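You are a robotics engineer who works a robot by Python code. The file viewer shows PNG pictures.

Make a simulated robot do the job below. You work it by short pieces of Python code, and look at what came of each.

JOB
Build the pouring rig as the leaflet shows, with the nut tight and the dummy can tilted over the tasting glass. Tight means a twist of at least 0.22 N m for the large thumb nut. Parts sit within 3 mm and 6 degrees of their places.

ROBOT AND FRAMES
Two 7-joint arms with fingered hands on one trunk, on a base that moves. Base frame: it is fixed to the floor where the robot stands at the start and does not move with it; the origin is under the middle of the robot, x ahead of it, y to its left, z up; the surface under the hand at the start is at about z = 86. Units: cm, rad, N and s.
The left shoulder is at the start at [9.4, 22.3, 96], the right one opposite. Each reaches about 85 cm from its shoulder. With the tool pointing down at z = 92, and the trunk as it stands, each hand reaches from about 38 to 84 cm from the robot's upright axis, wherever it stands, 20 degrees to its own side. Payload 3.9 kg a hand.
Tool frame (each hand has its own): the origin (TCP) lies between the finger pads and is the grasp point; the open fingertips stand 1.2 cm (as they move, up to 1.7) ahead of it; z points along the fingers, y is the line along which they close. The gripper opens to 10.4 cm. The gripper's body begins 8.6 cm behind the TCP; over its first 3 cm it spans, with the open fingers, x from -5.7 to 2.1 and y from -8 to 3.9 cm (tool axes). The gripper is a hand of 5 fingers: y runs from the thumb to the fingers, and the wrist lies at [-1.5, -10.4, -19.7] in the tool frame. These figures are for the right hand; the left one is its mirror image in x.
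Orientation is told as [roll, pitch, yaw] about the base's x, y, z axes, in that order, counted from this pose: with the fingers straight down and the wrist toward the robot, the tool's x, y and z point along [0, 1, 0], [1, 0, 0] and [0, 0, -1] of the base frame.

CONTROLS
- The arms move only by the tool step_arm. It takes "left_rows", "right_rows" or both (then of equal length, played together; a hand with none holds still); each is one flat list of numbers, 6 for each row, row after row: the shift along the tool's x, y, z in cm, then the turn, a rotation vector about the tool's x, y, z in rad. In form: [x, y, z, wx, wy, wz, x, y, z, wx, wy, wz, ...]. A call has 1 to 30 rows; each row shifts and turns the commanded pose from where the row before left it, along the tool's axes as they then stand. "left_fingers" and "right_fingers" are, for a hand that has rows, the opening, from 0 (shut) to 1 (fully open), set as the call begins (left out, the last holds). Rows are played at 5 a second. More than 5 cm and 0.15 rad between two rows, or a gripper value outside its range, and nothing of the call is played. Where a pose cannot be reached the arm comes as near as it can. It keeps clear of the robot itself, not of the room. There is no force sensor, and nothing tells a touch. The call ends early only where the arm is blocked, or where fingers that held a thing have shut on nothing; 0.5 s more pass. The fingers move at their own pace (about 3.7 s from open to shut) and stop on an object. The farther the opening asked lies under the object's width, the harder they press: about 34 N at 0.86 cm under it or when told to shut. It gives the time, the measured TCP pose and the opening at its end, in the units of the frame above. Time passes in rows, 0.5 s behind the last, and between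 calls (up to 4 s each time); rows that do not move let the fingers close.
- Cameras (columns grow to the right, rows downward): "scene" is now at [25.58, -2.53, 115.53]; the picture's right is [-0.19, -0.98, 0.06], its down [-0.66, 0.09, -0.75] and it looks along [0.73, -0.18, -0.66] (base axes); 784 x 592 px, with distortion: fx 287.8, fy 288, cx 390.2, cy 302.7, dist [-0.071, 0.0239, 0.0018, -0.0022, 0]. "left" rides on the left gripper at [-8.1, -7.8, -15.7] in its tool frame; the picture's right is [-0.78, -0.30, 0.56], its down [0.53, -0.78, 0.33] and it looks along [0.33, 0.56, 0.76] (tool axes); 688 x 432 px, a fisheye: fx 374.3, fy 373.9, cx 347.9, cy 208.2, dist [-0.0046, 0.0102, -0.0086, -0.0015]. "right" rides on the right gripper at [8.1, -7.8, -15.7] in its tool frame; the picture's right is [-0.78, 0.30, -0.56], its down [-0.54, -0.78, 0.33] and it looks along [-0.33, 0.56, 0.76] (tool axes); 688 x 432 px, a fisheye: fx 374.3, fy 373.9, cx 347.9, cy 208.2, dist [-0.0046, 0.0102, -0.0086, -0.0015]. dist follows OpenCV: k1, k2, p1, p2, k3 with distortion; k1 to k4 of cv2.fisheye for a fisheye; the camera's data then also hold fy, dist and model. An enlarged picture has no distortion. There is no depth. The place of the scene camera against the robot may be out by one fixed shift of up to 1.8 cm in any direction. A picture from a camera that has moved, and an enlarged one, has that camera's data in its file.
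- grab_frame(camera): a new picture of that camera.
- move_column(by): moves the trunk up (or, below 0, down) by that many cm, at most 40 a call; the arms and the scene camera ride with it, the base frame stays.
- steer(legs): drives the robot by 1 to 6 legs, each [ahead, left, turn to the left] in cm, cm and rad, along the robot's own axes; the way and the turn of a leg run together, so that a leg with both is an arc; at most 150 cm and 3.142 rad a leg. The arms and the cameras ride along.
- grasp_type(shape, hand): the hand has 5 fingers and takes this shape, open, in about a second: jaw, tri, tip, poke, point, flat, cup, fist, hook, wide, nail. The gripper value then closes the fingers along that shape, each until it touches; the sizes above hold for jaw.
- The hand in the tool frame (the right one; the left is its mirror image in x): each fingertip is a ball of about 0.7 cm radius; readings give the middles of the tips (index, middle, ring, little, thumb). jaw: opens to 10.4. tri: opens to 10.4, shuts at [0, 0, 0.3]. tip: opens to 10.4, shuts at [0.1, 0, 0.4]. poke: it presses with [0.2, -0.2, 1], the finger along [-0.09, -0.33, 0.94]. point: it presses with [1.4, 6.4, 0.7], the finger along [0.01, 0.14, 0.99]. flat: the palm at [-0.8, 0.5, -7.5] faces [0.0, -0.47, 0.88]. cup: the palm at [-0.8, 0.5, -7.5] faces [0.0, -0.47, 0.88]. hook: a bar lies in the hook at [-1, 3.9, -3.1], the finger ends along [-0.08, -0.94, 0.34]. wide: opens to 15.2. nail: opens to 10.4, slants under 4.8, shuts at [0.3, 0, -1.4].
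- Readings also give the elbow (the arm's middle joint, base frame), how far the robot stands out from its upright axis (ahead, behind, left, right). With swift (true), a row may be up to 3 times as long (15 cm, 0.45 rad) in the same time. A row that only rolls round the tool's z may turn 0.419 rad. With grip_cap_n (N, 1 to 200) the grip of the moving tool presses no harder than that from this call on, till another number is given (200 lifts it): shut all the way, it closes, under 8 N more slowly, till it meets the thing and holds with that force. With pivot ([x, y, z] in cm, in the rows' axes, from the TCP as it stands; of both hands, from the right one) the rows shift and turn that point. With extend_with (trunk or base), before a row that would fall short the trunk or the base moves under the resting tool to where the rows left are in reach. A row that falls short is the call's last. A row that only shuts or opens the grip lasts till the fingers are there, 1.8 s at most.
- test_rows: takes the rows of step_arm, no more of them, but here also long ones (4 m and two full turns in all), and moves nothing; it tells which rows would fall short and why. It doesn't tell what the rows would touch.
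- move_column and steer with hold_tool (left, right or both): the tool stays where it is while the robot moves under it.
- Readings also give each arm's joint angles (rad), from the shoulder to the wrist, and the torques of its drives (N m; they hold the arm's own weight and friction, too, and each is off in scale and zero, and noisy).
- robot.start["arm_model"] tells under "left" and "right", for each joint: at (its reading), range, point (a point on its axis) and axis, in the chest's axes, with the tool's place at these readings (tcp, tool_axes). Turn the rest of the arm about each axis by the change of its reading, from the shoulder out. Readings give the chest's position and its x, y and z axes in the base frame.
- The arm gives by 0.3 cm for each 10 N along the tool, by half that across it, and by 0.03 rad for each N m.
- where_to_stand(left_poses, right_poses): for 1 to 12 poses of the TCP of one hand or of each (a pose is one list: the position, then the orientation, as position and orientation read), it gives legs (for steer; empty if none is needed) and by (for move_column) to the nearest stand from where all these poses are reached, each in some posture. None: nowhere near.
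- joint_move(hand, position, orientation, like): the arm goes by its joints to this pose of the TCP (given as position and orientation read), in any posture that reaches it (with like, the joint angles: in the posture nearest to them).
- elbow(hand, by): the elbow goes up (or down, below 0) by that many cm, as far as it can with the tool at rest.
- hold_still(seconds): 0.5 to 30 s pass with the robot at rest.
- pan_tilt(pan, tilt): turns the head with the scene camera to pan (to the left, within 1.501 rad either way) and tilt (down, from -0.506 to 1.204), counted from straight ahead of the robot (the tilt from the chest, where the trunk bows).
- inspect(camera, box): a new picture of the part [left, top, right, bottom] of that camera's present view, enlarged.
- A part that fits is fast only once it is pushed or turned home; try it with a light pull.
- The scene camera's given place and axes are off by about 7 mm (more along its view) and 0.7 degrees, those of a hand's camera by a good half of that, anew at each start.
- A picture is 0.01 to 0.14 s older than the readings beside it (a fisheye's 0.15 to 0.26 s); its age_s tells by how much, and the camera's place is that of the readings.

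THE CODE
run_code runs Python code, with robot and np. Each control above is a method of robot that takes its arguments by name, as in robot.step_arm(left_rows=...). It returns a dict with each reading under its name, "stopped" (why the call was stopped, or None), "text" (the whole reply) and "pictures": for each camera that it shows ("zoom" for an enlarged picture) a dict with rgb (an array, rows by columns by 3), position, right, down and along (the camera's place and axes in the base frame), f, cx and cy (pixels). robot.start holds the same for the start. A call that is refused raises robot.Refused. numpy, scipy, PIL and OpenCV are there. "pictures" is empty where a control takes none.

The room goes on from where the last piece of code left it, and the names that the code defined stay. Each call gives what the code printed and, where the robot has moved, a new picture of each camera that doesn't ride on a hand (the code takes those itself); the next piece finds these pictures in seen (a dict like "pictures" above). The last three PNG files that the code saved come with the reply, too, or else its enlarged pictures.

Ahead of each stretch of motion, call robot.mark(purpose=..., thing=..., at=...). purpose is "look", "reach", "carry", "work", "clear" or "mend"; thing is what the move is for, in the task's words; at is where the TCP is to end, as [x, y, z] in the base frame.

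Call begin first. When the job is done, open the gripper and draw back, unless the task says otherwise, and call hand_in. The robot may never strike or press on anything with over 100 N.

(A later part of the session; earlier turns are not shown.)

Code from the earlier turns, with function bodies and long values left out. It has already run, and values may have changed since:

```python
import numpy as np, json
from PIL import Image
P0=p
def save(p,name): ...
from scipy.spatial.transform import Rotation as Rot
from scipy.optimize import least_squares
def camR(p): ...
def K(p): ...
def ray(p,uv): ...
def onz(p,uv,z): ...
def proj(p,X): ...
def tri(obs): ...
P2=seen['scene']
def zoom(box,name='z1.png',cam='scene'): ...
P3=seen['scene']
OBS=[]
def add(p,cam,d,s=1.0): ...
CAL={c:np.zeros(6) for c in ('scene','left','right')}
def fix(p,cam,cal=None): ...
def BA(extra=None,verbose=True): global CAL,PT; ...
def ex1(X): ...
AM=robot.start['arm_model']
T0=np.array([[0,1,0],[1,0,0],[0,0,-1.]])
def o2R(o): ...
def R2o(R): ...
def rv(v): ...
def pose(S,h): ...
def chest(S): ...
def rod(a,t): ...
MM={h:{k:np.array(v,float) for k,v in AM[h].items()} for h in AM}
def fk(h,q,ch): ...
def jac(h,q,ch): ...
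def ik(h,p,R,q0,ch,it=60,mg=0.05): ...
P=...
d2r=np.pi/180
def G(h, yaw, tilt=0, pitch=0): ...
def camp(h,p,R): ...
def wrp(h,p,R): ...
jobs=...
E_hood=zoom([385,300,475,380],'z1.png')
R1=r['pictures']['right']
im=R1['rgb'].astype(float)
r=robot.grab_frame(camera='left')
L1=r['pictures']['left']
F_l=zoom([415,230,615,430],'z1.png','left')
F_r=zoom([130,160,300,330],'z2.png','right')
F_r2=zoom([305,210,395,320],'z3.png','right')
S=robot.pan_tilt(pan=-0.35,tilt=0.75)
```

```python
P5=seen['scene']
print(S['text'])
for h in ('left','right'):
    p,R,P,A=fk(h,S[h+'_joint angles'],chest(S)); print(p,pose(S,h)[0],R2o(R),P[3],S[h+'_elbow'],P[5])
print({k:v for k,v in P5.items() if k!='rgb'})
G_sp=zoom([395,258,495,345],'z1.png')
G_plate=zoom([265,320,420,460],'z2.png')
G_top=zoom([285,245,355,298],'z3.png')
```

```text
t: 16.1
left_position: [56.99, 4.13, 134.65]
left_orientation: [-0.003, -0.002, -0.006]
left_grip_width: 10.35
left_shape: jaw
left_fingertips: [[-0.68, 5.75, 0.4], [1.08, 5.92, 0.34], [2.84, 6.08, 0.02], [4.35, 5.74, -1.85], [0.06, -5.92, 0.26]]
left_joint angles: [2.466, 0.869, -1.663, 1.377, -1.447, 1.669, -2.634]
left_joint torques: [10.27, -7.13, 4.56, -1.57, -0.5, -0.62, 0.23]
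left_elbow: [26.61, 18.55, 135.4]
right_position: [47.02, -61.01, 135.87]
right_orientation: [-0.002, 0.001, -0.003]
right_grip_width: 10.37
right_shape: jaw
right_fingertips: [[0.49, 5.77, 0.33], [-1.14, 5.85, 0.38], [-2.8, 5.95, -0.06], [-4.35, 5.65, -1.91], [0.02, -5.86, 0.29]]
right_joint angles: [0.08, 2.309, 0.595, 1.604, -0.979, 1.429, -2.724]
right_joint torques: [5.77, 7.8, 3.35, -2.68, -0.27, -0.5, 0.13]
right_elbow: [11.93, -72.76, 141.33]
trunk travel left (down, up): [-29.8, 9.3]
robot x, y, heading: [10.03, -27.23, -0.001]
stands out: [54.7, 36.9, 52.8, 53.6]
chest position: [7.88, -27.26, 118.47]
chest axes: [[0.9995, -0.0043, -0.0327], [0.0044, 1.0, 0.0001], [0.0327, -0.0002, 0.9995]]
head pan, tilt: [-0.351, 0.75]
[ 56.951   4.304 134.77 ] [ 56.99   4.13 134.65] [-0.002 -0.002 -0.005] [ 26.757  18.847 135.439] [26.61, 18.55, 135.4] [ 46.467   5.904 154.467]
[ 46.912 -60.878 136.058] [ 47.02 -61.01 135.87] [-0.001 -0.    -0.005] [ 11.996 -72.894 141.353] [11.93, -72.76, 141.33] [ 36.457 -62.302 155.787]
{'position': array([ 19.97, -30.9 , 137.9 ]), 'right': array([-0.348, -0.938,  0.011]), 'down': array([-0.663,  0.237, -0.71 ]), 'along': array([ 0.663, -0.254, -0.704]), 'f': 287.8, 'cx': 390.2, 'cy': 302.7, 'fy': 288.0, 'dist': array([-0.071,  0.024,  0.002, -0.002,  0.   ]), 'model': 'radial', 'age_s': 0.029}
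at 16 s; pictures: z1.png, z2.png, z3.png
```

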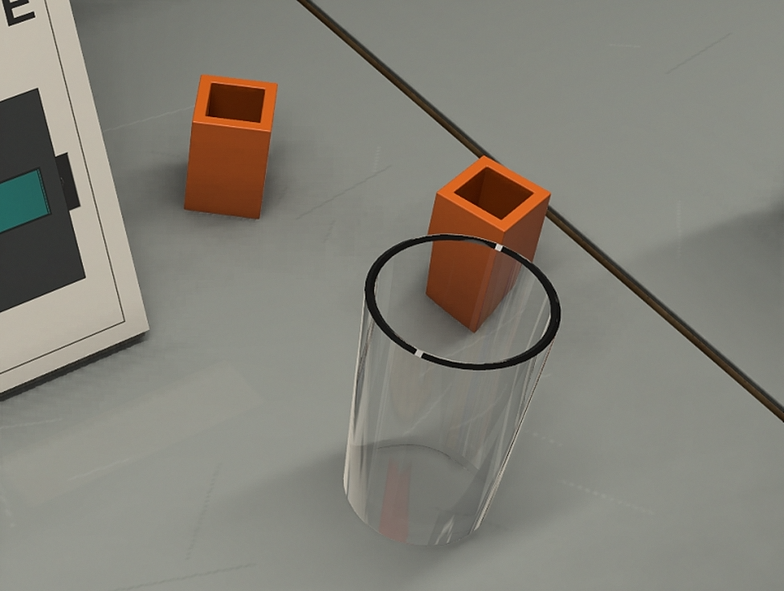

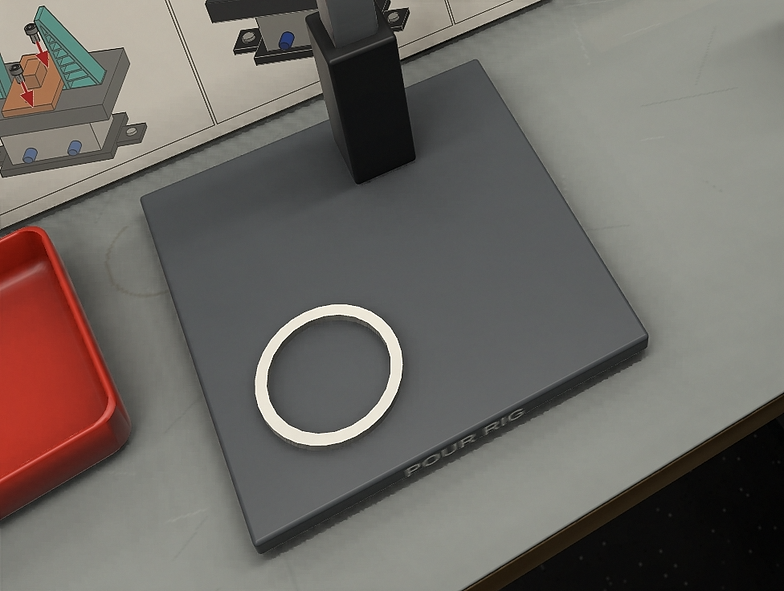

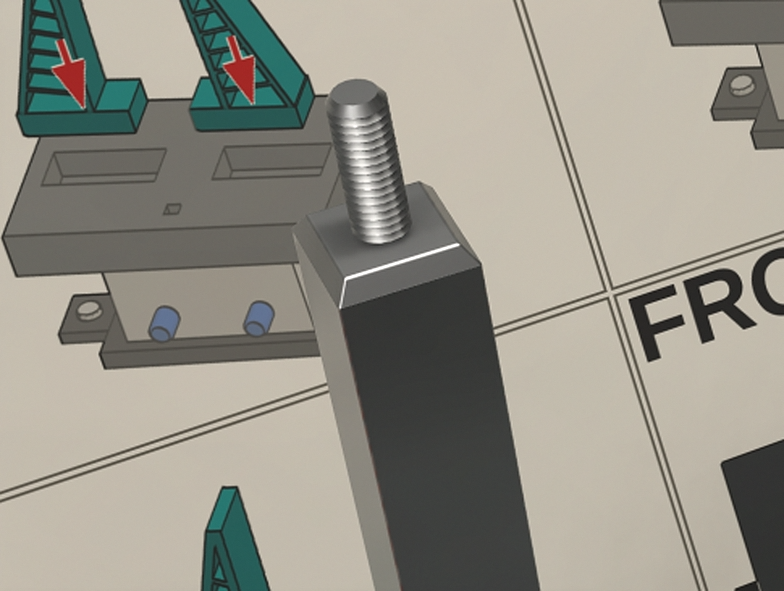

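```python
for o in OBS: o[0]['stand']=0
STAND=1
def add(p,cam,d,s=1.0):
    p.setdefault('stand',STAND)
    for k,uv in d.items(): OBS.append((p,cam,k,np.array(uv,float),s))
add(G_sp,'scene',dict(s1a=(201,74.5),s1b=(277.5,84),s1c=(271,131),s1d=(192,122),s1D=(184.5,209),s1C=(259.5,218.5),s2a=(485,155.5),s2b=(550.5,194.5),s2c=(502.5,231),s2d=(437,193),s2D=(426,294),s2C=(474,332),glTop=(462.5,301.5)))
add(G_plate,'scene',dict(plBL=(140,198),plFL=(256,545),plFR=(648,335),plBR=(476,59),ring=(329.5,374),slFL=(358,184),slFR=(415,160)))
add(G_top,'scene',dict(stud=(356,92),ptFL=(345,279),ptFR=(459,244.5),ptBL=(305,216),ptBR=(420,181),pcFL=(341,308),pcFR=(482,265),pcBL=(292,231)))
SS={}
def BA(extra=None,verbose=True):
    global CAL,PT,SS,VW
    from collections import Counter
    cnt=Counter(o[2] for o in OBS); names=sorted(n for n in cnt if cnt[n]>1)
    ob=[o for o in OBS if cnt[o[2]]>1]
    X0=np.array([PT[n] if n in PT else tri([(fix(o[0],o[1]),o[3]) for o in ob if o[2]==n])[0] for n in names])
    cams=['scene','left','right']
    key=lambda o:(o[1],)+tuple(np.round(o[0]['position'],2))
    views=sorted({key(o) for o in ob})
    vi=np.array([views.index(key(o)) for o in ob]); ci=np.array([cams.index(o[1]) for o in ob]); ni=np.array([names.index(o[2]) for o in ob])
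    st=np.array([o[0]['stand'] for o in ob]); ns=STAND
    Rs=np.array([camR(o[0]) for o in ob]); Ts=np.array([o[0]['position'] for o in ob],float)
    dc=np.array([camR(o[0])@ray(o[0],o[3]) for o in ob]); sg=np.array([np.hypot(o[4]*1.0/o[0]['f'],0.0003) for o in ob])
    nv=len(views); a=21+3*ns; b=a+6*nv
    def res(x):
        E=x[:18].reshape(3,6); sh=x[18:21]; B=np.r_[x[21:a],0,0,0].reshape(-1,3)[st]; V=x[a:b].reshape(-1,6); X=x[b:].reshape(-1,3)
        e=E[ci]+V[vi]; Y=X[ni]; Y=Y+np.c_[B[:,0]-B[:,2]*Y[:,1],B[:,1]+B[:,2]*Y[:,0],0*Y[:,0]]
        c=np.einsum('nij,nj->ni',Rs,Y-Ts-sh*(ci==0)[:,None])-e[:,:3]
        c=Rot.from_rotvec(-e[:,3:]).apply(c); c/=np.linalg.norm(c,axis=1)[:,None]
        r=[((c-dc)/sg[:,None]).ravel(),(E/np.array([[.4,.4,.7,.008,.008,.008],[.25,.25,.4,.005,.005,.005],[.25,.25,.4,.005,.005,.005]])).ravel(),sh/0.5,(x[21:a].reshape(-1,3)/[.5,.5,.008]).ravel(),(V/np.array([.06,.06,.06,.001,.001,.001])).ravel()]
        if extra: r.append(np.ravel(extra(dict(zip(names,X)))))
        return np.concatenate(r)
    x0=np.r_[CAL['scene'],CAL['left'],CAL['right'],CAL['shift'],np.zeros(3*ns+6*nv),X0.ravel()]
    s=least_squares(res,x0,x_scale='jac',max_nfev=8)
    s=least_squares(res,s.x,loss='soft_l1',f_scale=2.,x_scale='jac',max_nfev=15)
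    x=s.x; CAL={c:x[6*i:6*i+6] for i,c in enumerate(cams)}; CAL['shift']=x[18:21]; SS=x[21:a].reshape(-1,3); VW=dict(zip(views,x[a:b].reshape(-1,6)))
    PT=dict(zip(names,x[b:].reshape(-1,3)))
    sd=np.sqrt(np.diag(np.linalg.inv(s.jac.T@s.jac)))
    rr=np.linalg.norm(s.fun[:3*len(ob)].reshape(-1,3),axis=1)
    print('rms',np.sqrt((rr**2).mean()).round(2),'worst',[(ob[i][2],ob[i][1],int(i),float(round(rr[i],1))) for i in np.argsort(-rr)[:5]])
    for i,c in enumerate(cams): print(c,CAL[c][:3],CAL[c][3:]*1000,'sd',sd[6*i:6*i+3],sd[6*i+3:6*i+6]*1000)
    print('shift',CAL['shift'],'stand',SS,sd[21:a])
    if verbose:
        for i,n in enumerate(names):
            if verbose is True or any(n.startswith(v) for v in verbose): print(n,PT[n],sd[b+3*i:b+3*i+3].round(2))
def ex1(X):
    r=[]
    for g in (['plFL','plFR','plBL','plBR','slFL','slFR'],['hFL','hFR','hBL','hBR','holeL','holeR'],['ptFL','ptFR','ptBL'],['boardBL','boardBR'],['fit1','fit2'],['s1a','s1b','s1c','s1d','s2a','s2b','s2d']):
        z=np.array([X[k][2] for k in g]); r+=list((z-z.mean())/0.03)
    r+=list((X['s1c']-X['s1C'])[:2]/0.03)+list((X['s1d']-X['s1D'])[:2]/0.03)
    return r
BA(ex1)
def dist(a,b):
    d=PT[b]-PT[a]; print(a,b,np.linalg.norm(d).round(3),np.degrees(np.arctan2(d[1],d[0])).round(1))
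for a,b in (('plFL','plFR'),('plFL','plBL'),('pcFL','pcFR'),('pcFL','pcBL'),('s1a','s1b'),('s1b','s1c'),('s1c','s1C'),('bBL','bBR'),('s2a','s2b'),('s2a','s2d')): dist(a,b)
q=fix(P5,'scene')
print(tri([(q,(520,235)),(fix(E_hood,'scene'),(198,161))]),tri([(q,(568,268)),(fix(E_hood,'scene'),(460,233))]))
```

```text
rms 0.93 worst [('ptFL', 'right', 132, 4.9), ('plFL', 'scene', 0, 3.3), ('stud', 'right', 26, 2.5), ('plBL', 'scene', 2, 2.5), ('s1d', 'scene', 90, 2.3)]
scene [-0.625  0.237  0.25 ] [-0.516 -1.023  1.136] sd [0.095 0.26  0.143] [1.583 2.193 1.617]
left [-0.069  0.13  -0.055] [ 1.458 -2.425  3.571] sd [0.2   0.209 0.271] [3.329 2.98  2.708]
right [ 0.244 -0.007 -0.129] [-2.214  3.082 -1.816] sd [0.216 0.192 0.265] [2.166 2.11  2.183]
shift [ 0.192  0.163 -0.959] stand [[ 0.156 -0.128 -0.   ]] [0.131 0.127 0.002]
bBL [ 59.721  13.916 100.016] [0.3  0.3  0.29]
bBR [ 60.408   9.99  100.006] [0.29 0.29 0.29]
boardBL [59.761 19.527 86.756] [0.33 0.33 0.33]
boardBR [62.759  2.737 86.761] [0.31 0.28 0.33]
fit1 [35.504 12.683 89.248] [0.3  0.29 0.33]
fit2 [36.325  8.236 89.235] [0.29 0.27 0.33]
glTop [ 55.372 -58.211  94.589] [0.29 0.25 0.3 ]
hBL [ 55.575  14.123 100.12 ] [0.3  0.3  0.28]
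hBR [ 56.534   8.352 100.118] [0.28 0.28 0.28]
hFL [ 52.344  13.504 100.099] [0.29 0.29 0.28]
hFR [ 53.358   7.832 100.098] [0.28 0.28 0.28]
holeL [ 54.039  12.813 100.108] [0.29 0.29 0.28]
holeR [ 54.663   9.063 100.112] [0.28 0.28 0.28]
pcBL [ 56.876 -31.213 110.057] [0.26 0.23 0.27]
pcFL [ 54.97  -31.535 110.047] [0.26 0.23 0.27]
pcFR [ 55.274 -33.481 110.033] [0.26 0.23 0.27]
peg [37.966  1.898 89.057] [0.28 0.26 0.33]
plBL [ 57.219 -21.035  86.854] [0.27 0.24 0.3 ]
plBR [ 59.932 -38.687  86.871] [0.28 0.24 0.3 ]
plFL [ 39.605 -23.771  86.887] [0.25 0.23 0.3 ]
plFR [ 42.347 -41.439  86.867] [0.26 0.23 0.3 ]
ptBL [ 56.726 -31.429 110.345] [0.26 0.23 0.27]
ptFL [ 55.204 -31.691 110.33 ] [0.26 0.23 0.27]
ptFR [ 55.417 -33.252 110.334] [0.26 0.23 0.27]
qBL [58.979 12.876 99.959] [0.3  0.3  0.29]
qBR [59.352 10.769 99.968] [0.29 0.29 0.29]
ring [ 45.158 -27.826  87.426] [0.26 0.23 0.31]
s1C [ 69.846 -59.155  85.358] [0.32 0.26 0.33]
s1D [ 71.373 -56.617  85.358] [0.32 0.26 0.33]
s1a [ 73.861 -58.091  89.826] [0.33 0.26 0.32]
s1b [ 72.365 -60.666  89.826] [0.32 0.26 0.32]
s1c [ 69.843 -59.153  89.814] [0.32 0.26 0.32]
s1d [ 71.382 -56.603  89.804] [0.32 0.26 0.32]
s2a [ 65.867 -66.062  89.809] [0.32 0.27 0.32]
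s2b [ 63.15  -67.268  89.82 ] [0.31 0.27 0.32]
s2d [ 64.619 -63.37   89.814] [0.31 0.26 0.32]
slFL [ 54.45  -31.091  86.887] [0.27 0.24 0.3 ]
slFR [ 54.844 -34.057  86.88 ] [0.27 0.24 0.3 ]
stud [ 56.05  -32.336 112.563] [0.26 0.23 0.27]
washer [39.995  3.375 87.507] [0.29 0.27 0.33]
plFL plFR 17.879 -81.2
plFL plBL 17.825 8.8
pcFL pcFR 1.97 -81.1
pcFL pcBL 1.934 9.6
s1a s1b 2.978 -120.1
s1b s1c 2.941 149.0
s1c s1C 4.456 -41.2
bBL bBR 3.986 -80.1
s2a s2b 2.972 -156.1
s2a s2d 2.967 114.9
(array([ 64.729, -79.886, 101.13 ]), [array([-0.1, -0.1]), array([0.4, 0.4])]) (array([ 49.392, -78.392, 103.111]), [array([-1.2, -0.7]), array([6.1, 1.4])])
at 16 s; pictures: none, as the robot has not moved
```

```python
from scipy.spatial.transform import Slerp
CMD={h:pose(S,h) for h in ('left','right')}
def rvec(R): return Rot.from_matrix(R).as_rotvec()
def lerp(a,b,t): return a[0]+(b[0]-a[0])*t, a[1]@rv(rvec(a[1].T@b[1])*t)
def plan(start,wps,v=4.0,w=0.13,acc=0.34,blend=0.4,vend=None):
    W=[start]+[(np.array(p,float),R) for p,R in wps]
    D=[W[0]]; cur=W[0]
    for i in range(1,len(W)):
        if i<len(W)-1 and blend>0:
            a=lerp(W[i],W[i-1],blend); b=lerp(W[i],W[i+1],blend)
            D+=[lerp(cur,a,t) for t in np.linspace(0,1,12)[1:]]
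            D+=[lerp(lerp(a,W[i],t),lerp(W[i],b,t),t) for t in np.linspace(0,1,25)[1:]]; cur=b
        else:
            D+=[lerp(cur,W[i],t) for t in np.linspace(0,1,12)[1:]]; cur=W[i]
    ds=np.array([max(np.linalg.norm(b[0]-a[0])/v,np.linalg.norm(rvec(a[1].T@b[1]))/w,1e-9) for a,b in zip(D[:-1],D[1:])]); s=np.r_[0,np.cumsum(ds)]
    n=1
    while True:
        k=np.arange(1,n+1); sp=np.minimum(1,np.minimum(k*acc,(n+1-k)*(vend or acc)))
        if sp.sum()>=s[-1]: break
        n+=1
    u=np.cumsum(sp)/sp.sum()*s[-1]; out=[]
    for x in u:
        j=min(np.searchsorted(s,x,side='right')-1,len(ds)-1); out.append(lerp(D[j],D[j+1],min(1,(x-s[j])/ds[j])))
    return out
def torows(start,poses):
    rows=[];c=start
    for p,R in poses: rows+=list(c[1].T@(p-c[0]))+list(rvec(c[1].T@R)); c=(p,R)
    return [float(x) for x in rows]
def test(h,poses):
    if len(poses)>30: poses=[poses[int(i)] for i in np.linspace(0,len(poses)-1,30)]
    r=robot.test_rows(**{h+'_rows':torows(CMD[h],poses)}); print(len(poses),'rows:',r['text']); return r
LOG=[]
def rep(h):
    p,R=pose(S,h)
    print(h,'t',S['t'],'pos',p,'err',p-CMD[h][0],'rot err',(rvec(R@CMD[h][1].T)*1000).round(0),'w',S[h+'_grip_width'],'stopped',S['stopped'])
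    print('  q',S[h+'_joint angles'],'tq',S[h+'_joint torques'],'elbow',S[h+'_elbow'])
def play(h,poses,f=None,quiet=False,**kw):
    global S
    for i in range(0,len(poses),30):
        ch=poses[i:i+30]; a={h+'_rows':torows(CMD[h],ch)}
        if f is not None: a[h+'_fingers']=float(f)
        S=robot.step_arm(**a,**kw); CMD[h]=ch[-1]; LOG.append((h,CMD[h],{k:v for k,v in S.items() if k not in('pictures','text')}))
        if S['stopped']: print(S['text']); break
    if not quiet: rep(h)
    return S['stopped']
def go(h,wps,f=None,quiet=False,cap=None,**kw):
    return play(h,plan(CMD[h],wps,**kw),f,quiet,**({'grip_cap_n':cap} if cap else {}))
def grip(h,f,n=1,cap=None,quiet=False): return play(h,[CMD[h]]*n,f,quiet,**({'grip_cap_n':cap} if cap else {}))
Z=np.array([0,0,1.])
c1=np.mean([PT['s1'+k] for k in 'abcd'],0); R1g=G('right',-30.6,30)
pre=c1+Z*4.5
ps=plan(CMD['right'],[(pre+[-3,-2,12],R1g),(pre,R1g)])
test('right',ps)
robot.mark(purpose='reach',thing='first spacer',at=[float(x) for x in c1-0.8*Z])
S=robot.grasp_type(shape='tri',hand='right'); rep('right'); print(S['right_fingertips'])
```

```text
15 rows: every row is in reach
right fingertips at the last pose, as now bent (base frame): [[77.2, -61.1, 94.4], [76.6, -62.4, 93.5], [75.7, -63.8, 93.0], [74.4, -65.7, 93.9], [66.8, -55.6, 94.2]]
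right t 17.0 pos [ 47.02 -61.01 135.87] err [0. 0. 0.] rot err [0. 0. 0.] w 10.21 stopped None
  q [0.08, 2.309, 0.595, 1.604, -0.979, 1.429, -2.724] tq [5.91, 8.22, 3.32, -2.89, -0.29, -0.49, 0.13] elbow [11.93, -72.76, 141.33]
[[0.77, 5.78, 0.35], [-0.87, 5.9, 0.39], [-2.51, -0.76, -5.07], [-3.64, -0.96, -5.57], [0.02, -5.86, 0.29]]
at 17 s; pictures: scene
```

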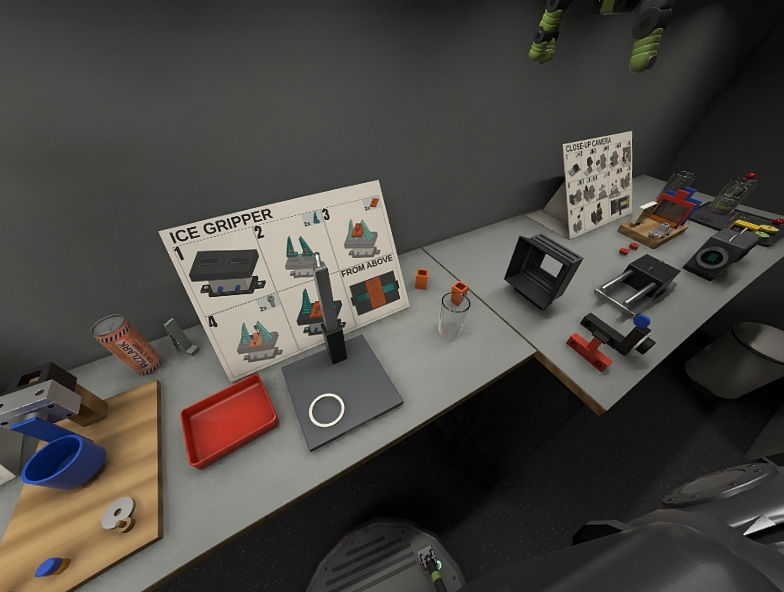

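```python
pre=c1+Z*4.0
go('right',[(pre+[-3,-2,12],R1g),(pre,R1g)],f=0.52)
print(S['right_fingertips'])
def shot(cam):
    r=robot.grab_frame(camera=cam); return r['pictures'][cam]
def zat(cam,X,half,name,p=None):
    p=p or shot(cam); q=fix(p,cam); X=np.array(X,float)
    uv=proj(q,X); hp=half*p['f']/np.linalg.norm(X-q['position']); H,W=p['rgb'].shape[:2]
    hx=hp*(1.327 if cam=='scene' else 1)
    b=[max(0,uv[0]-hx),max(0,uv[1]-hp),min(W,uv[0]+hx),min(H,uv[1]+hp)]
    return zoom(b,name,cam)
def tips(h):
    p,R=pose(S,h); return p+np.array(S[h+'_fingertips'])@R.T
Hr=shot('right'); save(Hr,'z3.png')
H1=zat('right',c1+Z*1,6,'z1.png',Hr)
H2=zat('scene',c1+Z*1,7,'z2.png')
print(proj(fix(H1,'right'),[PT['s1'+k] for k in 'abcdCD']).round(0)); print(proj(fix(H1,'right'),tips('right')).round(0)); print(proj(fix(H2,'scene'),tips('right')).round(0))
```

```text
right t 21.1 pos [ 71.99 -58.64  93.92] err [ 0.127 -0.012  0.102] rot err [-2. -1.  5.] w 5.34 stopped None
  q [-1.075, 2.367, 0.548, 1.539, -2.182, 0.326, -1.084] tq [16.82, 3.26, 4.09, -1.53, -0.26, -0.13, 0.09] elbow [33.85, -71.92, 127.72]
[[0.89, 3.43, 0.38], [-0.91, 3.42, 0.41], [-2.48, -0.63, -5.5], [-3.65, -0.74, -6.21], [0.1, -3.49, 0.33]]
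[[300. 241.]
 [437. 287.]
 [394. 425.]
 [249. 372.]
 [373. 478.]
 [249. 433.]]
[[370.  60.]
 [442. 110.]
 [709. 289.]
 [807. 328.]
 [277. 439.]]
[[372.  93.]
 [433. 133.]
 [635.  98.]
 [698. 106.]
 [373. 287.]]
at 21 s; pictures: scene, z3.png, z1.png, z2.png
```

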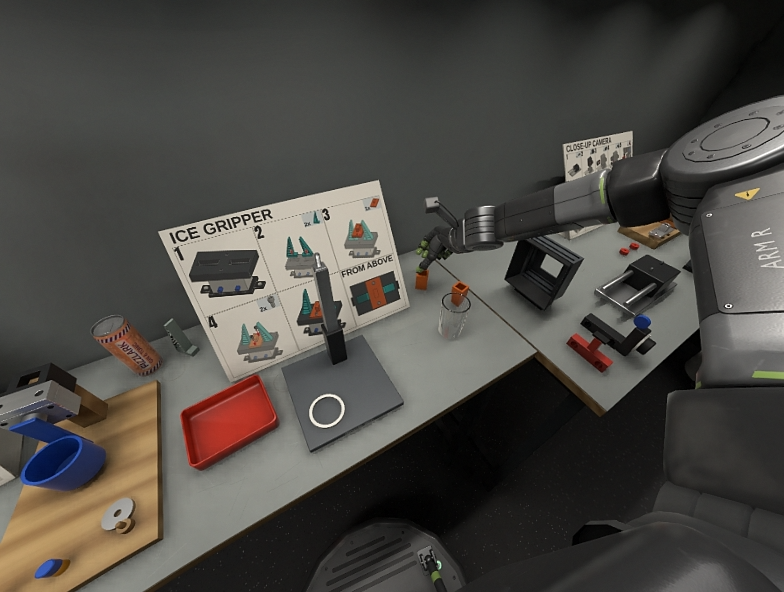

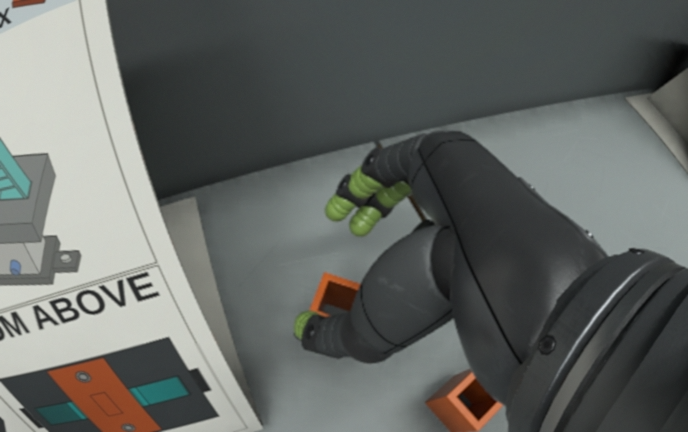

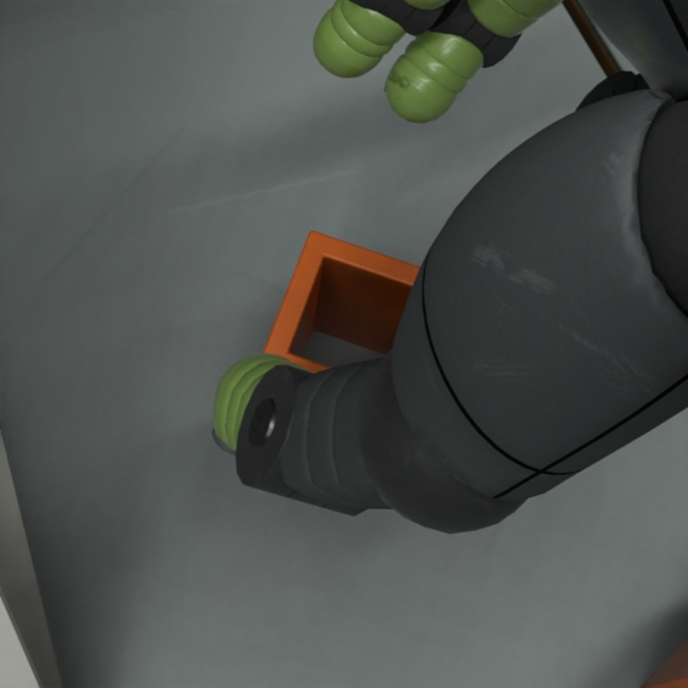

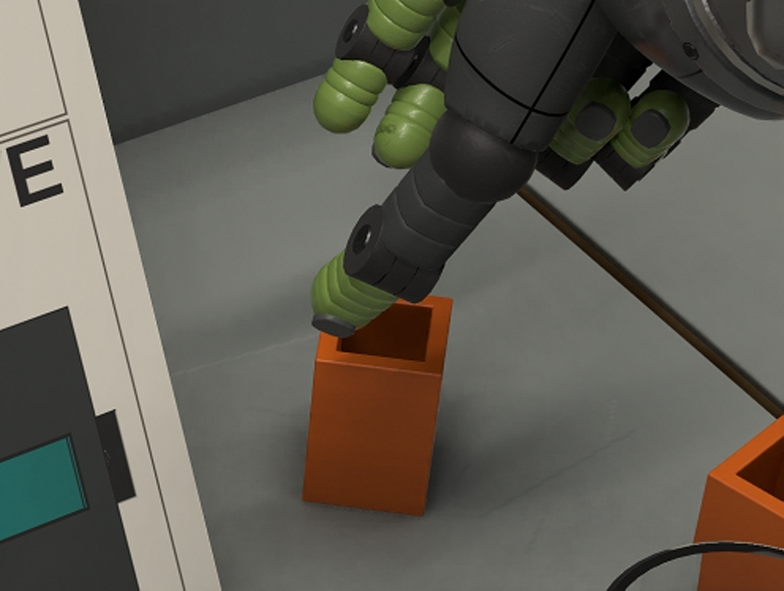

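```python
S_H=dict(S)
H3=zat('right',c1*0+[63.9,-65.3,89],3.5,'z1.png',Hr)
print(proj(fix(H3,'right'),[PT['s2'+k] for k in 'abd']).round(0))
Hl=shot('left')
H4=zat('left',tips('left')[:3].mean(0),4,'z2.png',Hl)
print(proj(fix(H4,'left'),tips('left')).round(0))
def crop(p,box,k=6):
    im=Image.fromarray(np.asarray(p['rgb']).astype(np.uint8)).crop(box); return im.resize((im.width*k,im.height*k),Image.BICUBIC)
im=Image.new('RGB',(1600,800)); im.paste(crop(P3,(380,100,540,200),5),(0,0)); im.paste(crop(P2,(600,20,760,120),5),(800,0)); im.paste(crop(P5,(515,20,675,80),5),(0,500)); im.paste(crop(P0,(150,20,310,80),5),(800,500)); im.save('z3.png')
st=robot.start
def tipsS(S,h):
    p,R=pose(S,h); return p+np.array(S[h+'_fingertips'])@R.T
print(((proj(fix(P3,'scene'),tipsS(st,'right'))-[380,100]+.5)*5).round(0))
print(((proj(fix(P2,'scene'),tipsS(st,'left'))-[600,20]+.5)*5+[800,0]).round(0))
print(((proj(fix(P0,'scene'),tipsS(st,'left'))-[150,20]+.5)*5+[800,500]).round(0))
print(Hr['position'],camp('right',*pose(S,'right')), pose(S,'right')[1].T@(Hr['position']-pose(S,'right')[0]), camR(Hr)@pose(S,'right')[1])
print(pose(S,'left')[1].T@(Hl['position']-pose(S,'left')[0]))
r=robot.grab_frame(camera='right'); print(r['text'])
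```

```text
[[332. 162.]
 [534. 400.]
 [162. 340.]]
[[ 475.  280.]
 [ 357.  348.]
 [ 232.  407.]
 [  37.  448.]
 [ 791. 1360.]]
[[139. 244.]
 [184. 257.]
 [232. 245.]
 [307. 166.]
 [701. 406.]]
[[1307.  272.]
 [1155.  299.]
 [1026.  303.]
 [ 949.  194.]
 [1344.  299.]]
[[1327.  655.]
 [1228.  644.]
 [1122.  615.]
 [ 978.  456.]
 [1110.  626.]]
[ 64.89 -55.28 111.5 ] [ 64.81  -55.398 111.551] [  8.197  -7.79  -15.584] [[-0.776  0.295 -0.557]
 [-0.534 -0.777  0.332]
 [-0.335  0.555  0.761]]
[ -8.153  -7.61  -15.721]
taken
at 21 s; pictures: z1.png, z2.png, z3.png
```

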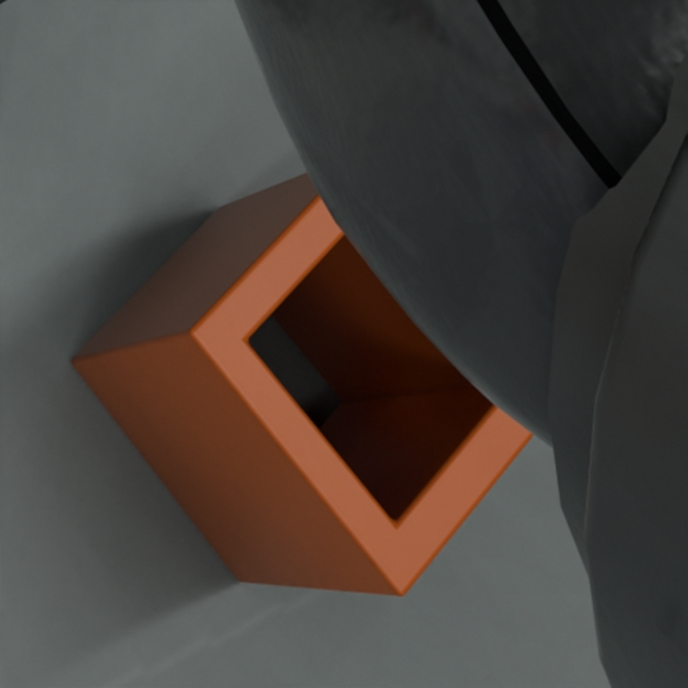

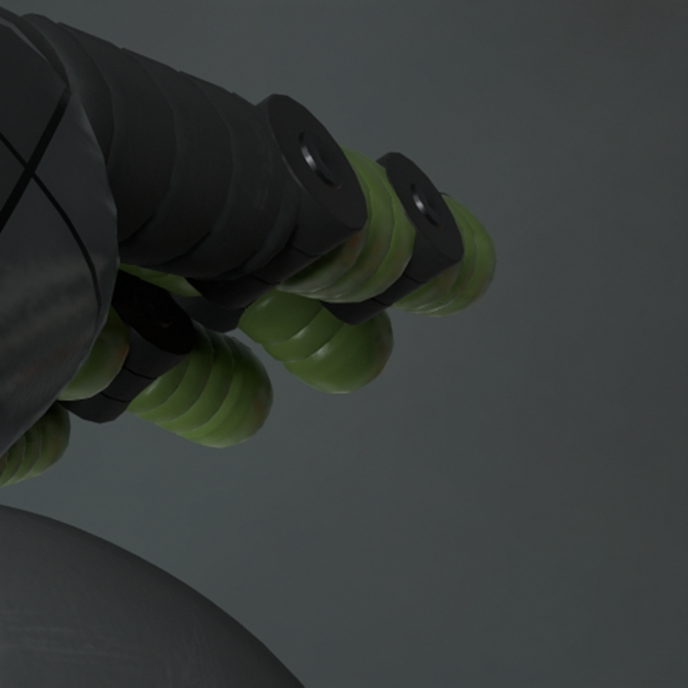

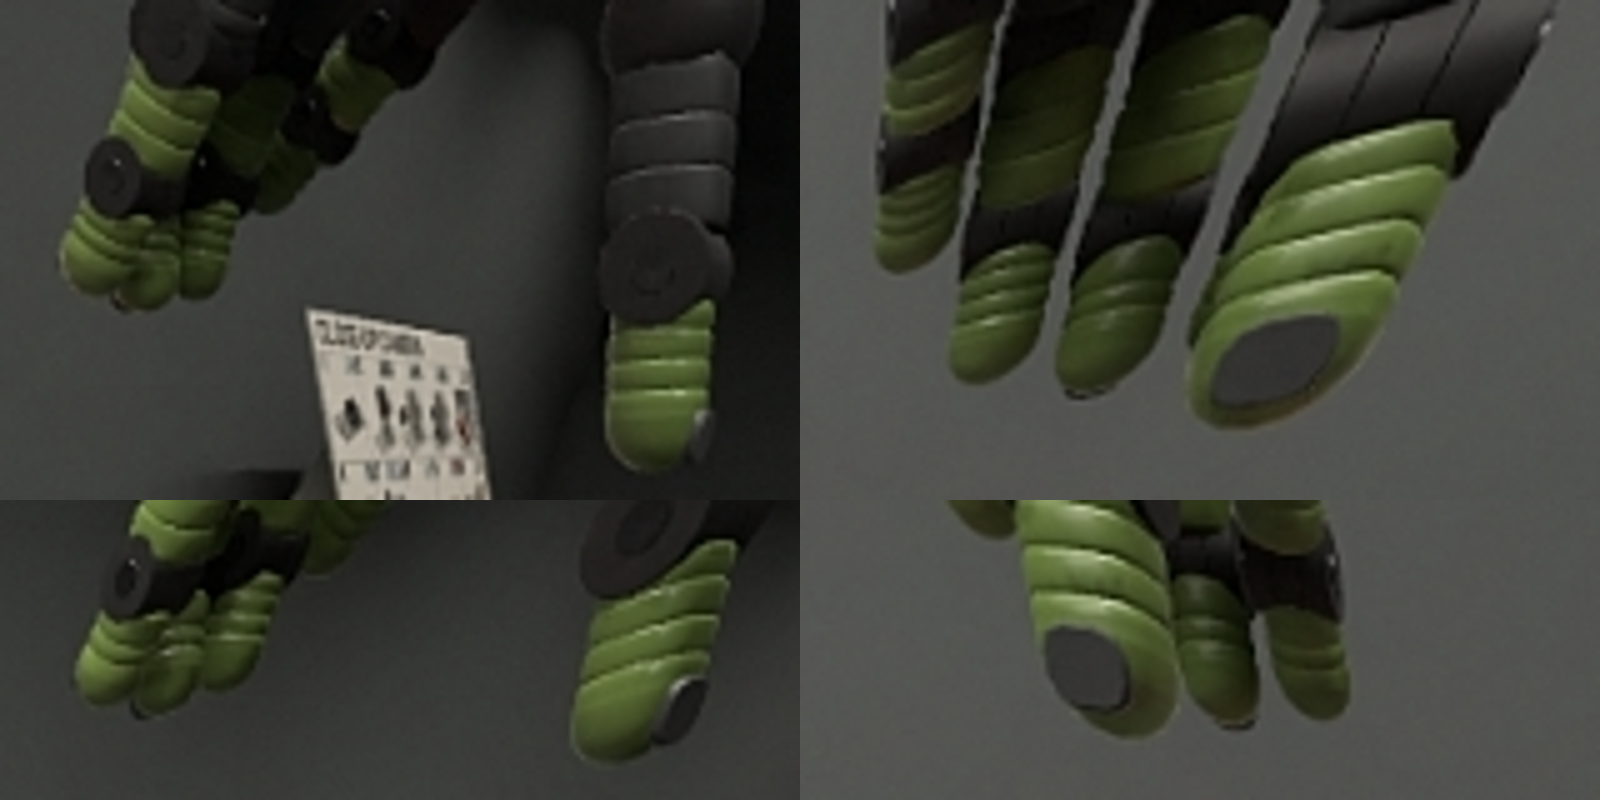

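```python
KN={}
def addk(p,cam,tag,T,d,s=1.0,sd=0.1):
    for i,uv in d.items():
        n='zt_%s_%d'%(tag,i); KN[n]=(T[i],sd); PT[n]=T[i].copy()
        add(p,cam,{n:uv},s*1.41); add(p,cam,{n:uv},s*1.41)
TR=tipsS(S_H,'right'); TL=tipsS(S_H,'left')
addk(H1,'right','H',TR,{0:(346,44),1:(417,90)},3)
addk(H2,'scene','H',TR,{0:(339,106),1:(399,142),4:(338,300)},3)
addk(H4,'left','HL',TL,{0:(437,257),1:(338,339),2:(220,393)},5)
un=lambda uv,o,off:(np.array(uv)-off)/5-.5+o
for p in (P0,P2,P3): p['stand']=0
o0=np.array([-0.15,0.13,0])
addk(P3,'scene','P3',tipsS(st,'right')+o0,{i:un(uv,[380,100],[0,0]) for i,uv in {0:(95,260),1:(148,278),2:(203,272),4:(655,420)}.items()},1,0.15)
addk(P2,'scene','P2',tipsS(st,'left')+o0,{i:un(uv,[600,20],[800,0]) for i,uv in {1:(1108,347),2:(992,340),3:(912,238),4:(1265,362)}.items()},1,0.15)
addk(P0,'scene','P2',tipsS(st,'left')+o0,{i:un(uv,[150,20],[800,500]) for i,uv in {0:(1310,683),1:(1218,686),4:(1113,678)}.items()},1,0.15)
add(H1,'right',dict(s1a=(310,230)))
add(H3,'right',dict(s2d=(190,332),s2c=(402,598),s2D=(71,359),s2C=(238,582)),1.5)
add(H2,'scene',dict(s1b=(453,298),s1c=(442,375),s1d=(316,360),s1D=(302.5,500),s1C=(424,516)))
def ex2(X):
    r=ex1(X)+list((X['s2c']-X['s2C'])[:2]/0.03)+list((X['s2d']-X['s2D'])[:2]/0.03)
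    for n,(P,sd) in KN.items(): r+=list((X[n]-P)/sd)
    return r
BA(ex2,['s1','s2','stud','pl','pc','gl','ring','hole'])
for n in KN: print(n,(PT[n]-KN[n][0]).round(2))
for a,b in (('plFL','plFR'),('plFL','plBL'),('pcFL','pcFR'),('s1a','s1b'),('s1b','s1c'),('s1c','s1C'),('bBL','bBR'),('s2c','s2d'),('s2c','s2C')): dist(a,b)
```

```text
rms 1.06 worst [('s2D', 'scene', 150, 6.0), ('ptFL', 'right', 132, 5.1), ('s2C', 'right', 209, 5.0), ('s2C', 'scene', 151, 5.0), ('plFL', 'scene', 0, 3.1)]
scene [-0.595  0.25   0.206] [0.02  1.158 1.763] sd [0.086 0.231 0.116] [1.218 1.445 1.336]
left [ 0.137  0.276 -0.671] [ 2.832 -0.471  2.731] sd [0.107 0.114 0.173] [3.188 2.739 2.245]
right [ 0.641  0.323 -0.59 ] [-4.354  4.05  -0.236] sd [0.092 0.083 0.11 ] [1.673 1.613 1.82 ]
shift [-0.2   -0.183 -0.488] stand [[ 0.165 -0.063 -0.001]] [0.094 0.094 0.001]
glTop [ 54.816 -58.665  95.174] [0.1 0.1 0.1]
holeL [ 53.514  12.278 100.65 ] [0.15 0.09 0.09]
holeR [ 54.138   8.544 100.654] [0.14 0.08 0.08]
pcBL [ 56.373 -31.686 110.595] [0.09 0.06 0.07]
pcFL [ 54.469 -32.004 110.585] [0.09 0.06 0.07]
pcFR [ 54.767 -33.947 110.574] [0.09 0.06 0.07]
plBL [ 56.741 -21.537  87.396] [0.1  0.07 0.1 ]
plBR [ 59.432 -39.188  87.416] [0.1  0.07 0.1 ]
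plFL [ 39.145 -24.241  87.426] [0.09 0.08 0.1 ]
plFR [ 41.855 -41.904  87.411] [0.08 0.08 0.1 ]
ring [ 44.695 -28.306  87.952] [0.1  0.08 0.12]
s1C [ 69.256 -59.635  85.968] [0.1  0.08 0.1 ]
s1D [ 70.776 -57.086  85.98 ] [0.1  0.08 0.11]
s1a [ 73.257 -58.539  90.448] [0.09 0.07 0.09]
s1b [ 71.769 -61.136  90.442] [0.1  0.08 0.09]
s1c [ 69.255 -59.627  90.427] [0.09 0.08 0.09]
s1d [ 70.784 -57.074  90.418] [0.1  0.07 0.09]
s2C [ 61.278 -65.011  85.516] [0.09 0.09 0.13]
s2D [ 63.984 -63.956  85.326] [0.09 0.08 0.13]
s2a [ 65.272 -66.518  90.424] [0.1  0.1  0.09]
s2b [ 62.56  -67.718  90.435] [0.11 0.1  0.09]
s2c [ 61.29 -64.98  90.52] [0.09 0.08 0.11]
s2d [ 63.991 -63.805  90.429] [0.09 0.08 0.09]
stud [ 55.545 -32.804 113.1  ] [0.09 0.06 0.06]
zt_H_0 [-0.04  0.06 -0.04]
zt_H_1 [0.01 0.05 0.  ]
zt_H_4 [-0.02  0.05 -0.05]
zt_HL_0 [0.12 0.04 0.13]
zt_HL_1 [-0.01  0.01 -0.  ]
zt_HL_2 [ 0.   -0.03 -0.02]
zt_P3_0 [0.08 0.07 0.02]
zt_P3_1 [ 0.01  0.01 -0.03]
zt_P3_2 [-0.08 -0.05 -0.09]
zt_P3_4 [0.02 0.01 0.08]
zt_P2_1 [-0.01 -0.04 -0.08]
zt_P2_2 [ 0.   -0.08 -0.  ]
zt_P2_3 [ 0.   -0.05 -0.02]
zt_P2_4 [ 0.05 -0.11 -0.01]
zt_P2_0 [-0.    0.01  0.04]
plFL plFR 17.87 -81.3
plFL plBL 17.802 8.7
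pcFL pcFR 1.965 -81.3
s1a s1b 2.993 -119.8
s1b s1c 2.931 149.0
s1c s1C 4.458 -86.7
bBL bBR 3.961 -80.1
s2c s2d 2.947 23.5
s2c s2C 5.004 -110.1
at 21 s; pictures: none, as the robot has not moved
```

```python
OBS=[o for o in OBS if not (o[2] in('s2C','s2D') and o[1]=='scene')]
add(H3,'right',dict(s2D=(71,359),s2C=(238,582)),3)
BA(ex2,['s2','stud'])
c1=np.mean([PT['s1'+k] for k in 'abcd'],0); c2=np.mean([PT['s2'+k] for k in 'abcd'],0); print(c1,c2)
def az(d): return np.array([np.cos(d*d2r),np.sin(d*d2r),0])
g1=c1-1.2*Z-0.2*az(-30.4+90)-np.array([0.06,0,0.05])
R1g=G('right',-30.6,30)
robot.mark(purpose='reach',thing='first spacer',at=[float(x) for x in g1])
go('right',[(g1+Z*2.5,R1g),(g1,R1g)],v=1.8,quiet=True)
grip('right',0,2,cap=16)
print(S['right_fingertips'])
Hr=shot('right')
I1=zat('right',c1-Z*1,4.5,'z1.png',Hr)
I2=zat('scene',c1-Z*1,6,'z2.png')
print(proj(fix(I1,'right'),[PT['s1'+k] for k in 'abcdCD']).round(0)); print(proj(fix(I2,'scene'),[PT['s1'+k] for k in 'abcdCD']).round(0))
```

```text
rms 0.84 worst [('ptFL', 'right', 132, 5.1), ('plFL', 'scene', 0, 3.1), ('stud', 'right', 26, 2.7), ('plBL', 'scene', 2, 2.5), ('s1d', 'scene', 90, 2.4)]
scene [-0.602  0.287  0.213] [0.27  1.035 1.438] sd [0.086 0.231 0.116] [1.218 1.447 1.337]
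left [ 0.139  0.279 -0.676] [ 2.754 -0.558  2.598] sd [0.107 0.114 0.174] [3.184 2.741 2.24 ]
right [ 0.621  0.322 -0.592] [-4.065  4.57  -1.226] sd [0.092 0.083 0.11 ] [1.675 1.625 1.822]
shift [-0.194 -0.192 -0.464] stand [[ 0.173 -0.071 -0.   ]] [0.093 0.094 0.001]
s2C [ 61.315 -64.976  86.075] [0.09 0.09 0.17]
s2D [ 64.011 -63.791  86.022] [0.09 0.08 0.17]
s2a [ 65.265 -66.505  90.44 ] [0.1  0.1  0.09]
s2b [ 62.553 -67.705  90.451] [0.11 0.1  0.09]
s2c [ 61.307 -64.973  90.56 ] [0.09 0.08 0.11]
s2d [ 64.    -63.79   90.452] [0.08 0.07 0.09]
stud [ 55.529 -32.791 113.102] [0.09 0.06 0.06]
[ 71.261 -59.088  90.448] [ 63.281 -65.744  90.476]
right t 24.7 pos [ 71.06 -59.32  89.4 ] err [-0.04  -0.06   0.202] rot err [-1. -1.  3.] w 2.26 stopped None
  q [-1.159, 2.384, 0.499, 1.52, -2.532, 0.278, -0.728] tq [16.04, 2.48, 3.47, -1.46, -0.23, 0.09, 0.07] elbow [34.87, -71.75, 125.55]
[[0.86, 1.61, 0.34], [-0.86, 1.69, 0.31], [-2.38, -0.69, -6.16], [-3.66, -0.62, -6.68], [-0.11, -2.35, 0.24]]
[[289. 174.]
 [493. 238.]
 [428. 429.]
 [209. 354.]
 [400. 538.]
 [218. 474.]]
[[328. 203.]
 [474. 220.]
 [461. 311.]
 [312. 293.]
 [439. 477.]
 [296. 458.]]
at 25 s; pictures: scene, z1.png, z2.png
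```

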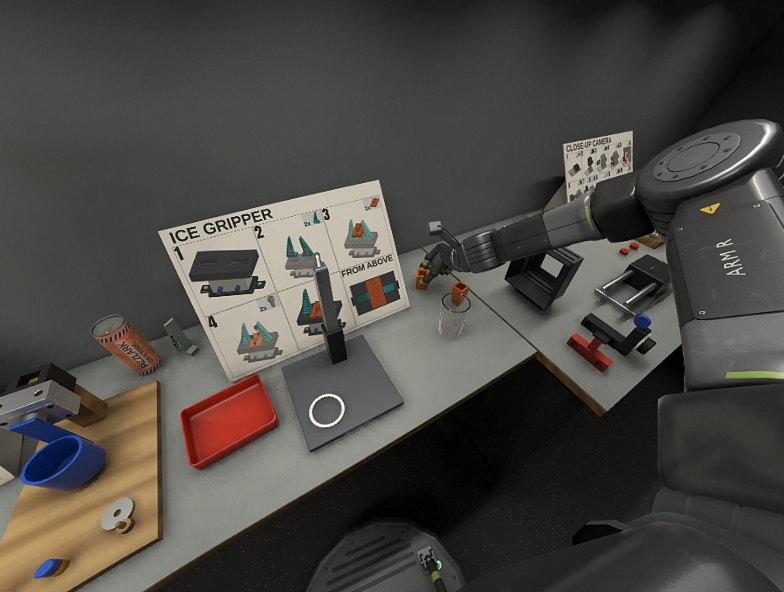

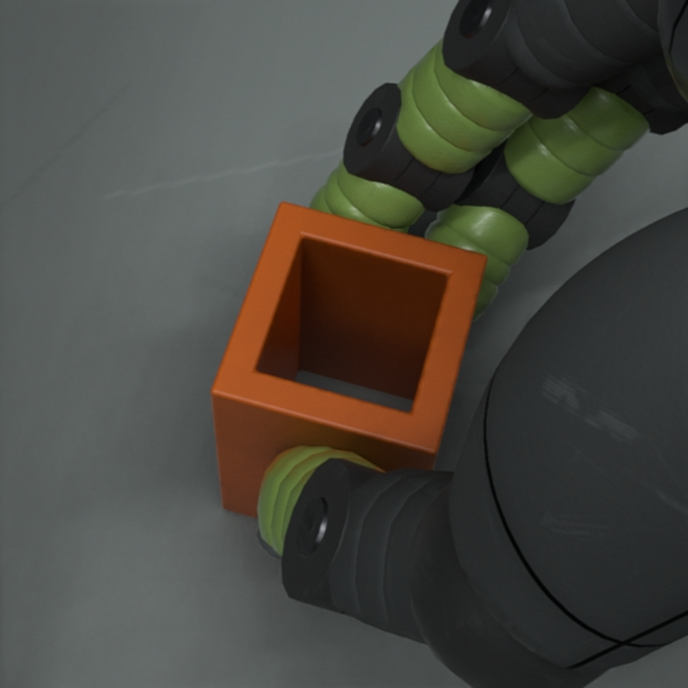

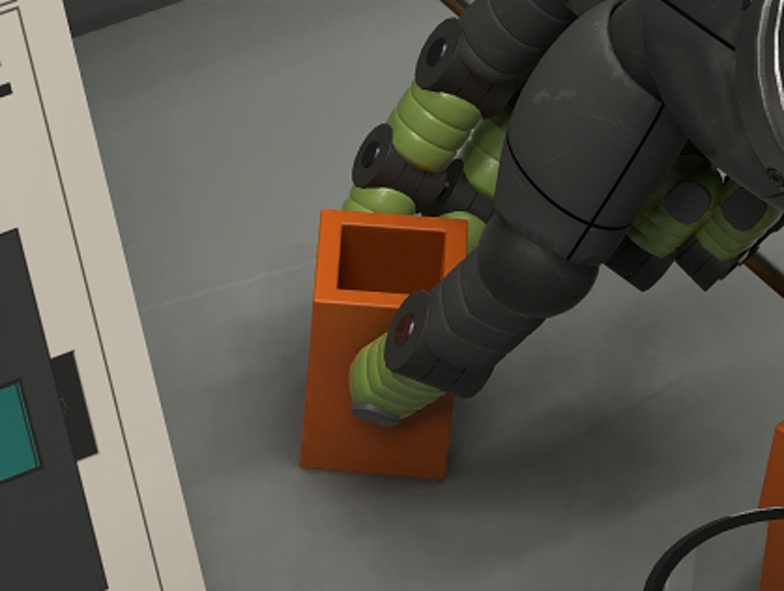

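```python
def fitpose(model,obs,init,prior=None,free2=0.0):
    # obs: list of (picture,cam,{name:uv}); returns (t,R)
    def res(x):
        R=rv(x[3:6])@init[1]; t=init[0]+x[:3]; r=[]
        for j,(p,cam,d) in enumerate(obs):
            off=x[6+3*j:9+3*j]
            r+=list((proj(fix(p,cam),np.array([t+off+R@model[k] for k in d]))-np.array(list(d.values()))).ravel()/1.5)
        r+=list(x[6:]/(free2 or 0.08))
        if prior is not None: r+=list(x[:6]/prior)
        return r
    s=least_squares(res,np.zeros(6+3*len(obs))); x=s.x
    t,R=init[0]+x[:3],rv(x[3:6])@init[1]
    print('fit',t,'rpy deg',Rot.from_matrix(R).as_euler('xyz',degrees=True).round(2),'rms',np.sqrt(np.mean(s.fun**2)).round(2),'cam offs',x[6:].round(2))
    return t,R
def box(w,h,wi=None):
    m={}
    for k,(sx,sy) in dict(a=(1,1),b=(1,-1),c=(-1,-1),d=(-1,1)).items():
        m[k]=np.array([sx*w/2,sy*w/2,0]); m[k.upper()]=np.array([sx*w/2,sy*w/2,-h])
        if wi: m['i'+k]=np.array([sx*wi/2,sy*wi/2,0]); m['i'+k.upper()]=np.array([sx*wi/2,sy*wi/2,-h])
    return m
SP=box(2.97,4.48,2.1)
T=fitpose(SP,[(I1,'right',dict(a=(280,201),b=(488,255),c=(437,451),d=(212,391),D=(223,510))),(I2,'scene',dict(a=(321,209),b=(468,220),d=(314,301),D=(300,467),C=(446,479)))],(c1,rv(Z*-30.4*d2r)))
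c=onz(fix(I1,'right'),[(301,234),(450,273),(411,414),(254,371)],T[0][2]); print('inner',np.linalg.norm(c-np.roll(c,1,0),axis=1))
def rel(A,B): return A[1].T@(B[0]-A[0]),A[1].T@B[1]
def mul(A,B): return A[0]+A[1]@B[0],A[1]@B[1]
def inv(A): return -A[1].T@A[0],A[1].T
INH=rel(CMD['right'],T)
POST=np.array([55.55,-32.81,0]); YAW=8.75; RP=rv(Z*YAW*d2r)
hov=mul((POST+Z*(113.1+4.5+0.8),RP),inv(INH)); print(hov[0],R2o(hov[1]))
ps=plan(CMD['right'],[(CMD['right'][0]+Z*12,R1g),(np.array([61,-45,121]),lerp(CMD['right'],hov,0.7)[1]),(hov[0]+Z*1.5,hov[1]),hov])
test('right',ps)
```

```text
fit [ 71.059 -59.014  90.388] rpy deg [ -0.8    0.42 -27.05] rms 0.64 cam offs [-0.1  -0.01 -0.08  0.1   0.01  0.08]
inner [2.098 2.102 2.111 2.085]
[ 55.733 -32.969 117.208] [ 0.538 -0.006  0.091]
15 rows: every row is in reach
right fingertips at the last pose, as now bent (base frame): [[57.3, -31.9, 117.4], [57.5, -33.4, 116.5], [55.5, -38.3, 121.3], [55.6, -39.6, 121.2], [53.5, -33.2, 116.9]]
at 25 s; pictures: scene
```

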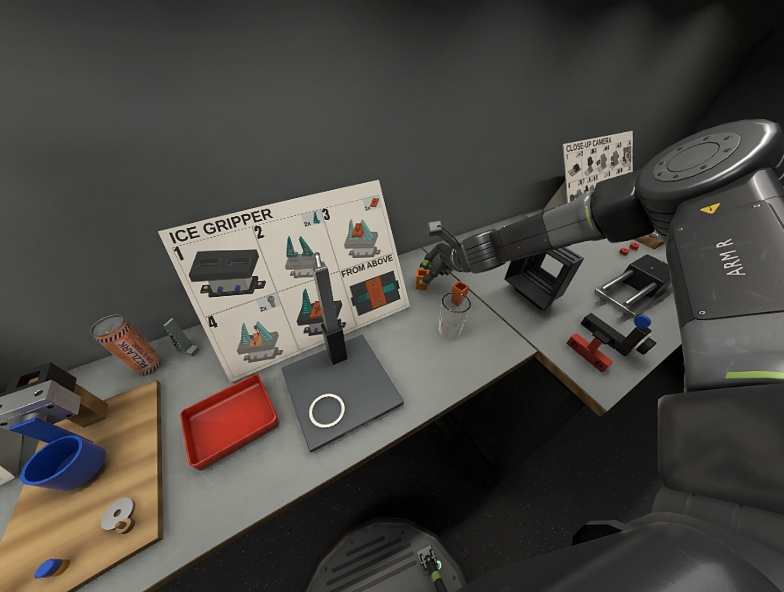

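```python
robot.mark(purpose='carry',thing='first spacer',at=[55.7,-33.0,99.0])
play('right',ps); print(S['right_fingertips'])
Hr=shot('right')
J1=zat('right',POST+Z*114.5,5,'z1.png',Hr)
J2=zat('scene',POST+Z*114.3,5.2,'z2.png')
PM={'stud':POST+Z*113.1}
for k,(sx,sy) in dict(BL=(1,1),BR=(1,-1),FR=(-1,-1),FL=(-1,1)).items():
    PM['pc'+k]=POST+RP@[sx*.985,sy*.985,110.58]; PM['pt'+k]=POST+RP@[sx*.79,sy*.79,110.87]
Tp=mul(CMD['right'],INH)
for J,c in ((J1,'right'),(J2,'scene')):
    print({k:tuple(proj(fix(J,c),Tp[0]+Tp[1]@SP[k]).round(0).tolist()) for k in 'abcdCD'}); print({k:tuple(proj(fix(J,c),v).round(0).tolist()) for k,v in PM.items()})
```

```text
right t 28.2 pos [ 55.77 -32.94 117.31] err [0.037 0.029 0.102] rot err [-3.  1. -3.] w 2.22 stopped None
  q [-0.639, 2.443, 0.955, 1.983, -1.358, 0.627, -1.806] tq [12.91, 2.66, 4.46, -2.57, -0.22, -0.61, 0.07] elbow [28.86, -69.52, 137.85]
[[0.91, 1.56, 0.41], [-0.86, 1.69, 0.31], [-2.54, -0.55, -6.45], [-3.74, -0.65, -7.02], [0.12, -2.35, 0.29]]
{'a': (290.0, 86.0), 'b': (497.0, 139.0), 'c': (448.0, 337.0), 'd': (222.0, 277.0), 'C': (420.0, 446.0), 'D': (233.0, 395.0)}
{'stud': (350.0, 350.0), 'pcBL': (307.0, 336.0), 'ptBL': (315.0, 343.0), 'pcBR': (411.0, 364.0), 'ptBR': (399.0, 366.0), 'pcFR': (384.0, 469.0), 'ptFR': (377.0, 451.0), 'pcFL': (275.0, 440.0), 'ptFL': (289.0, 427.0)}
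{'a': (231.0, 62.0), 'b': (408.0, 20.0), 'c': (471.0, 100.0), 'd': (286.0, 146.0), 'C': (510.0, 338.0), 'D': (341.0, 386.0)}
{'stud': (406.0, 357.0), 'pcBL': (359.0, 458.0), 'ptBL': (370.0, 448.0), 'pcBR': (462.0, 427.0), 'ptBR': (453.0, 423.0), 'pcFR': (499.0, 485.0), 'ptFR': (483.0, 469.0), 'pcFL': (395.0, 517.0), 'ptFL': (399.0, 495.0)}
at 28 s; pictures: scene, z1.png, z2.png
```

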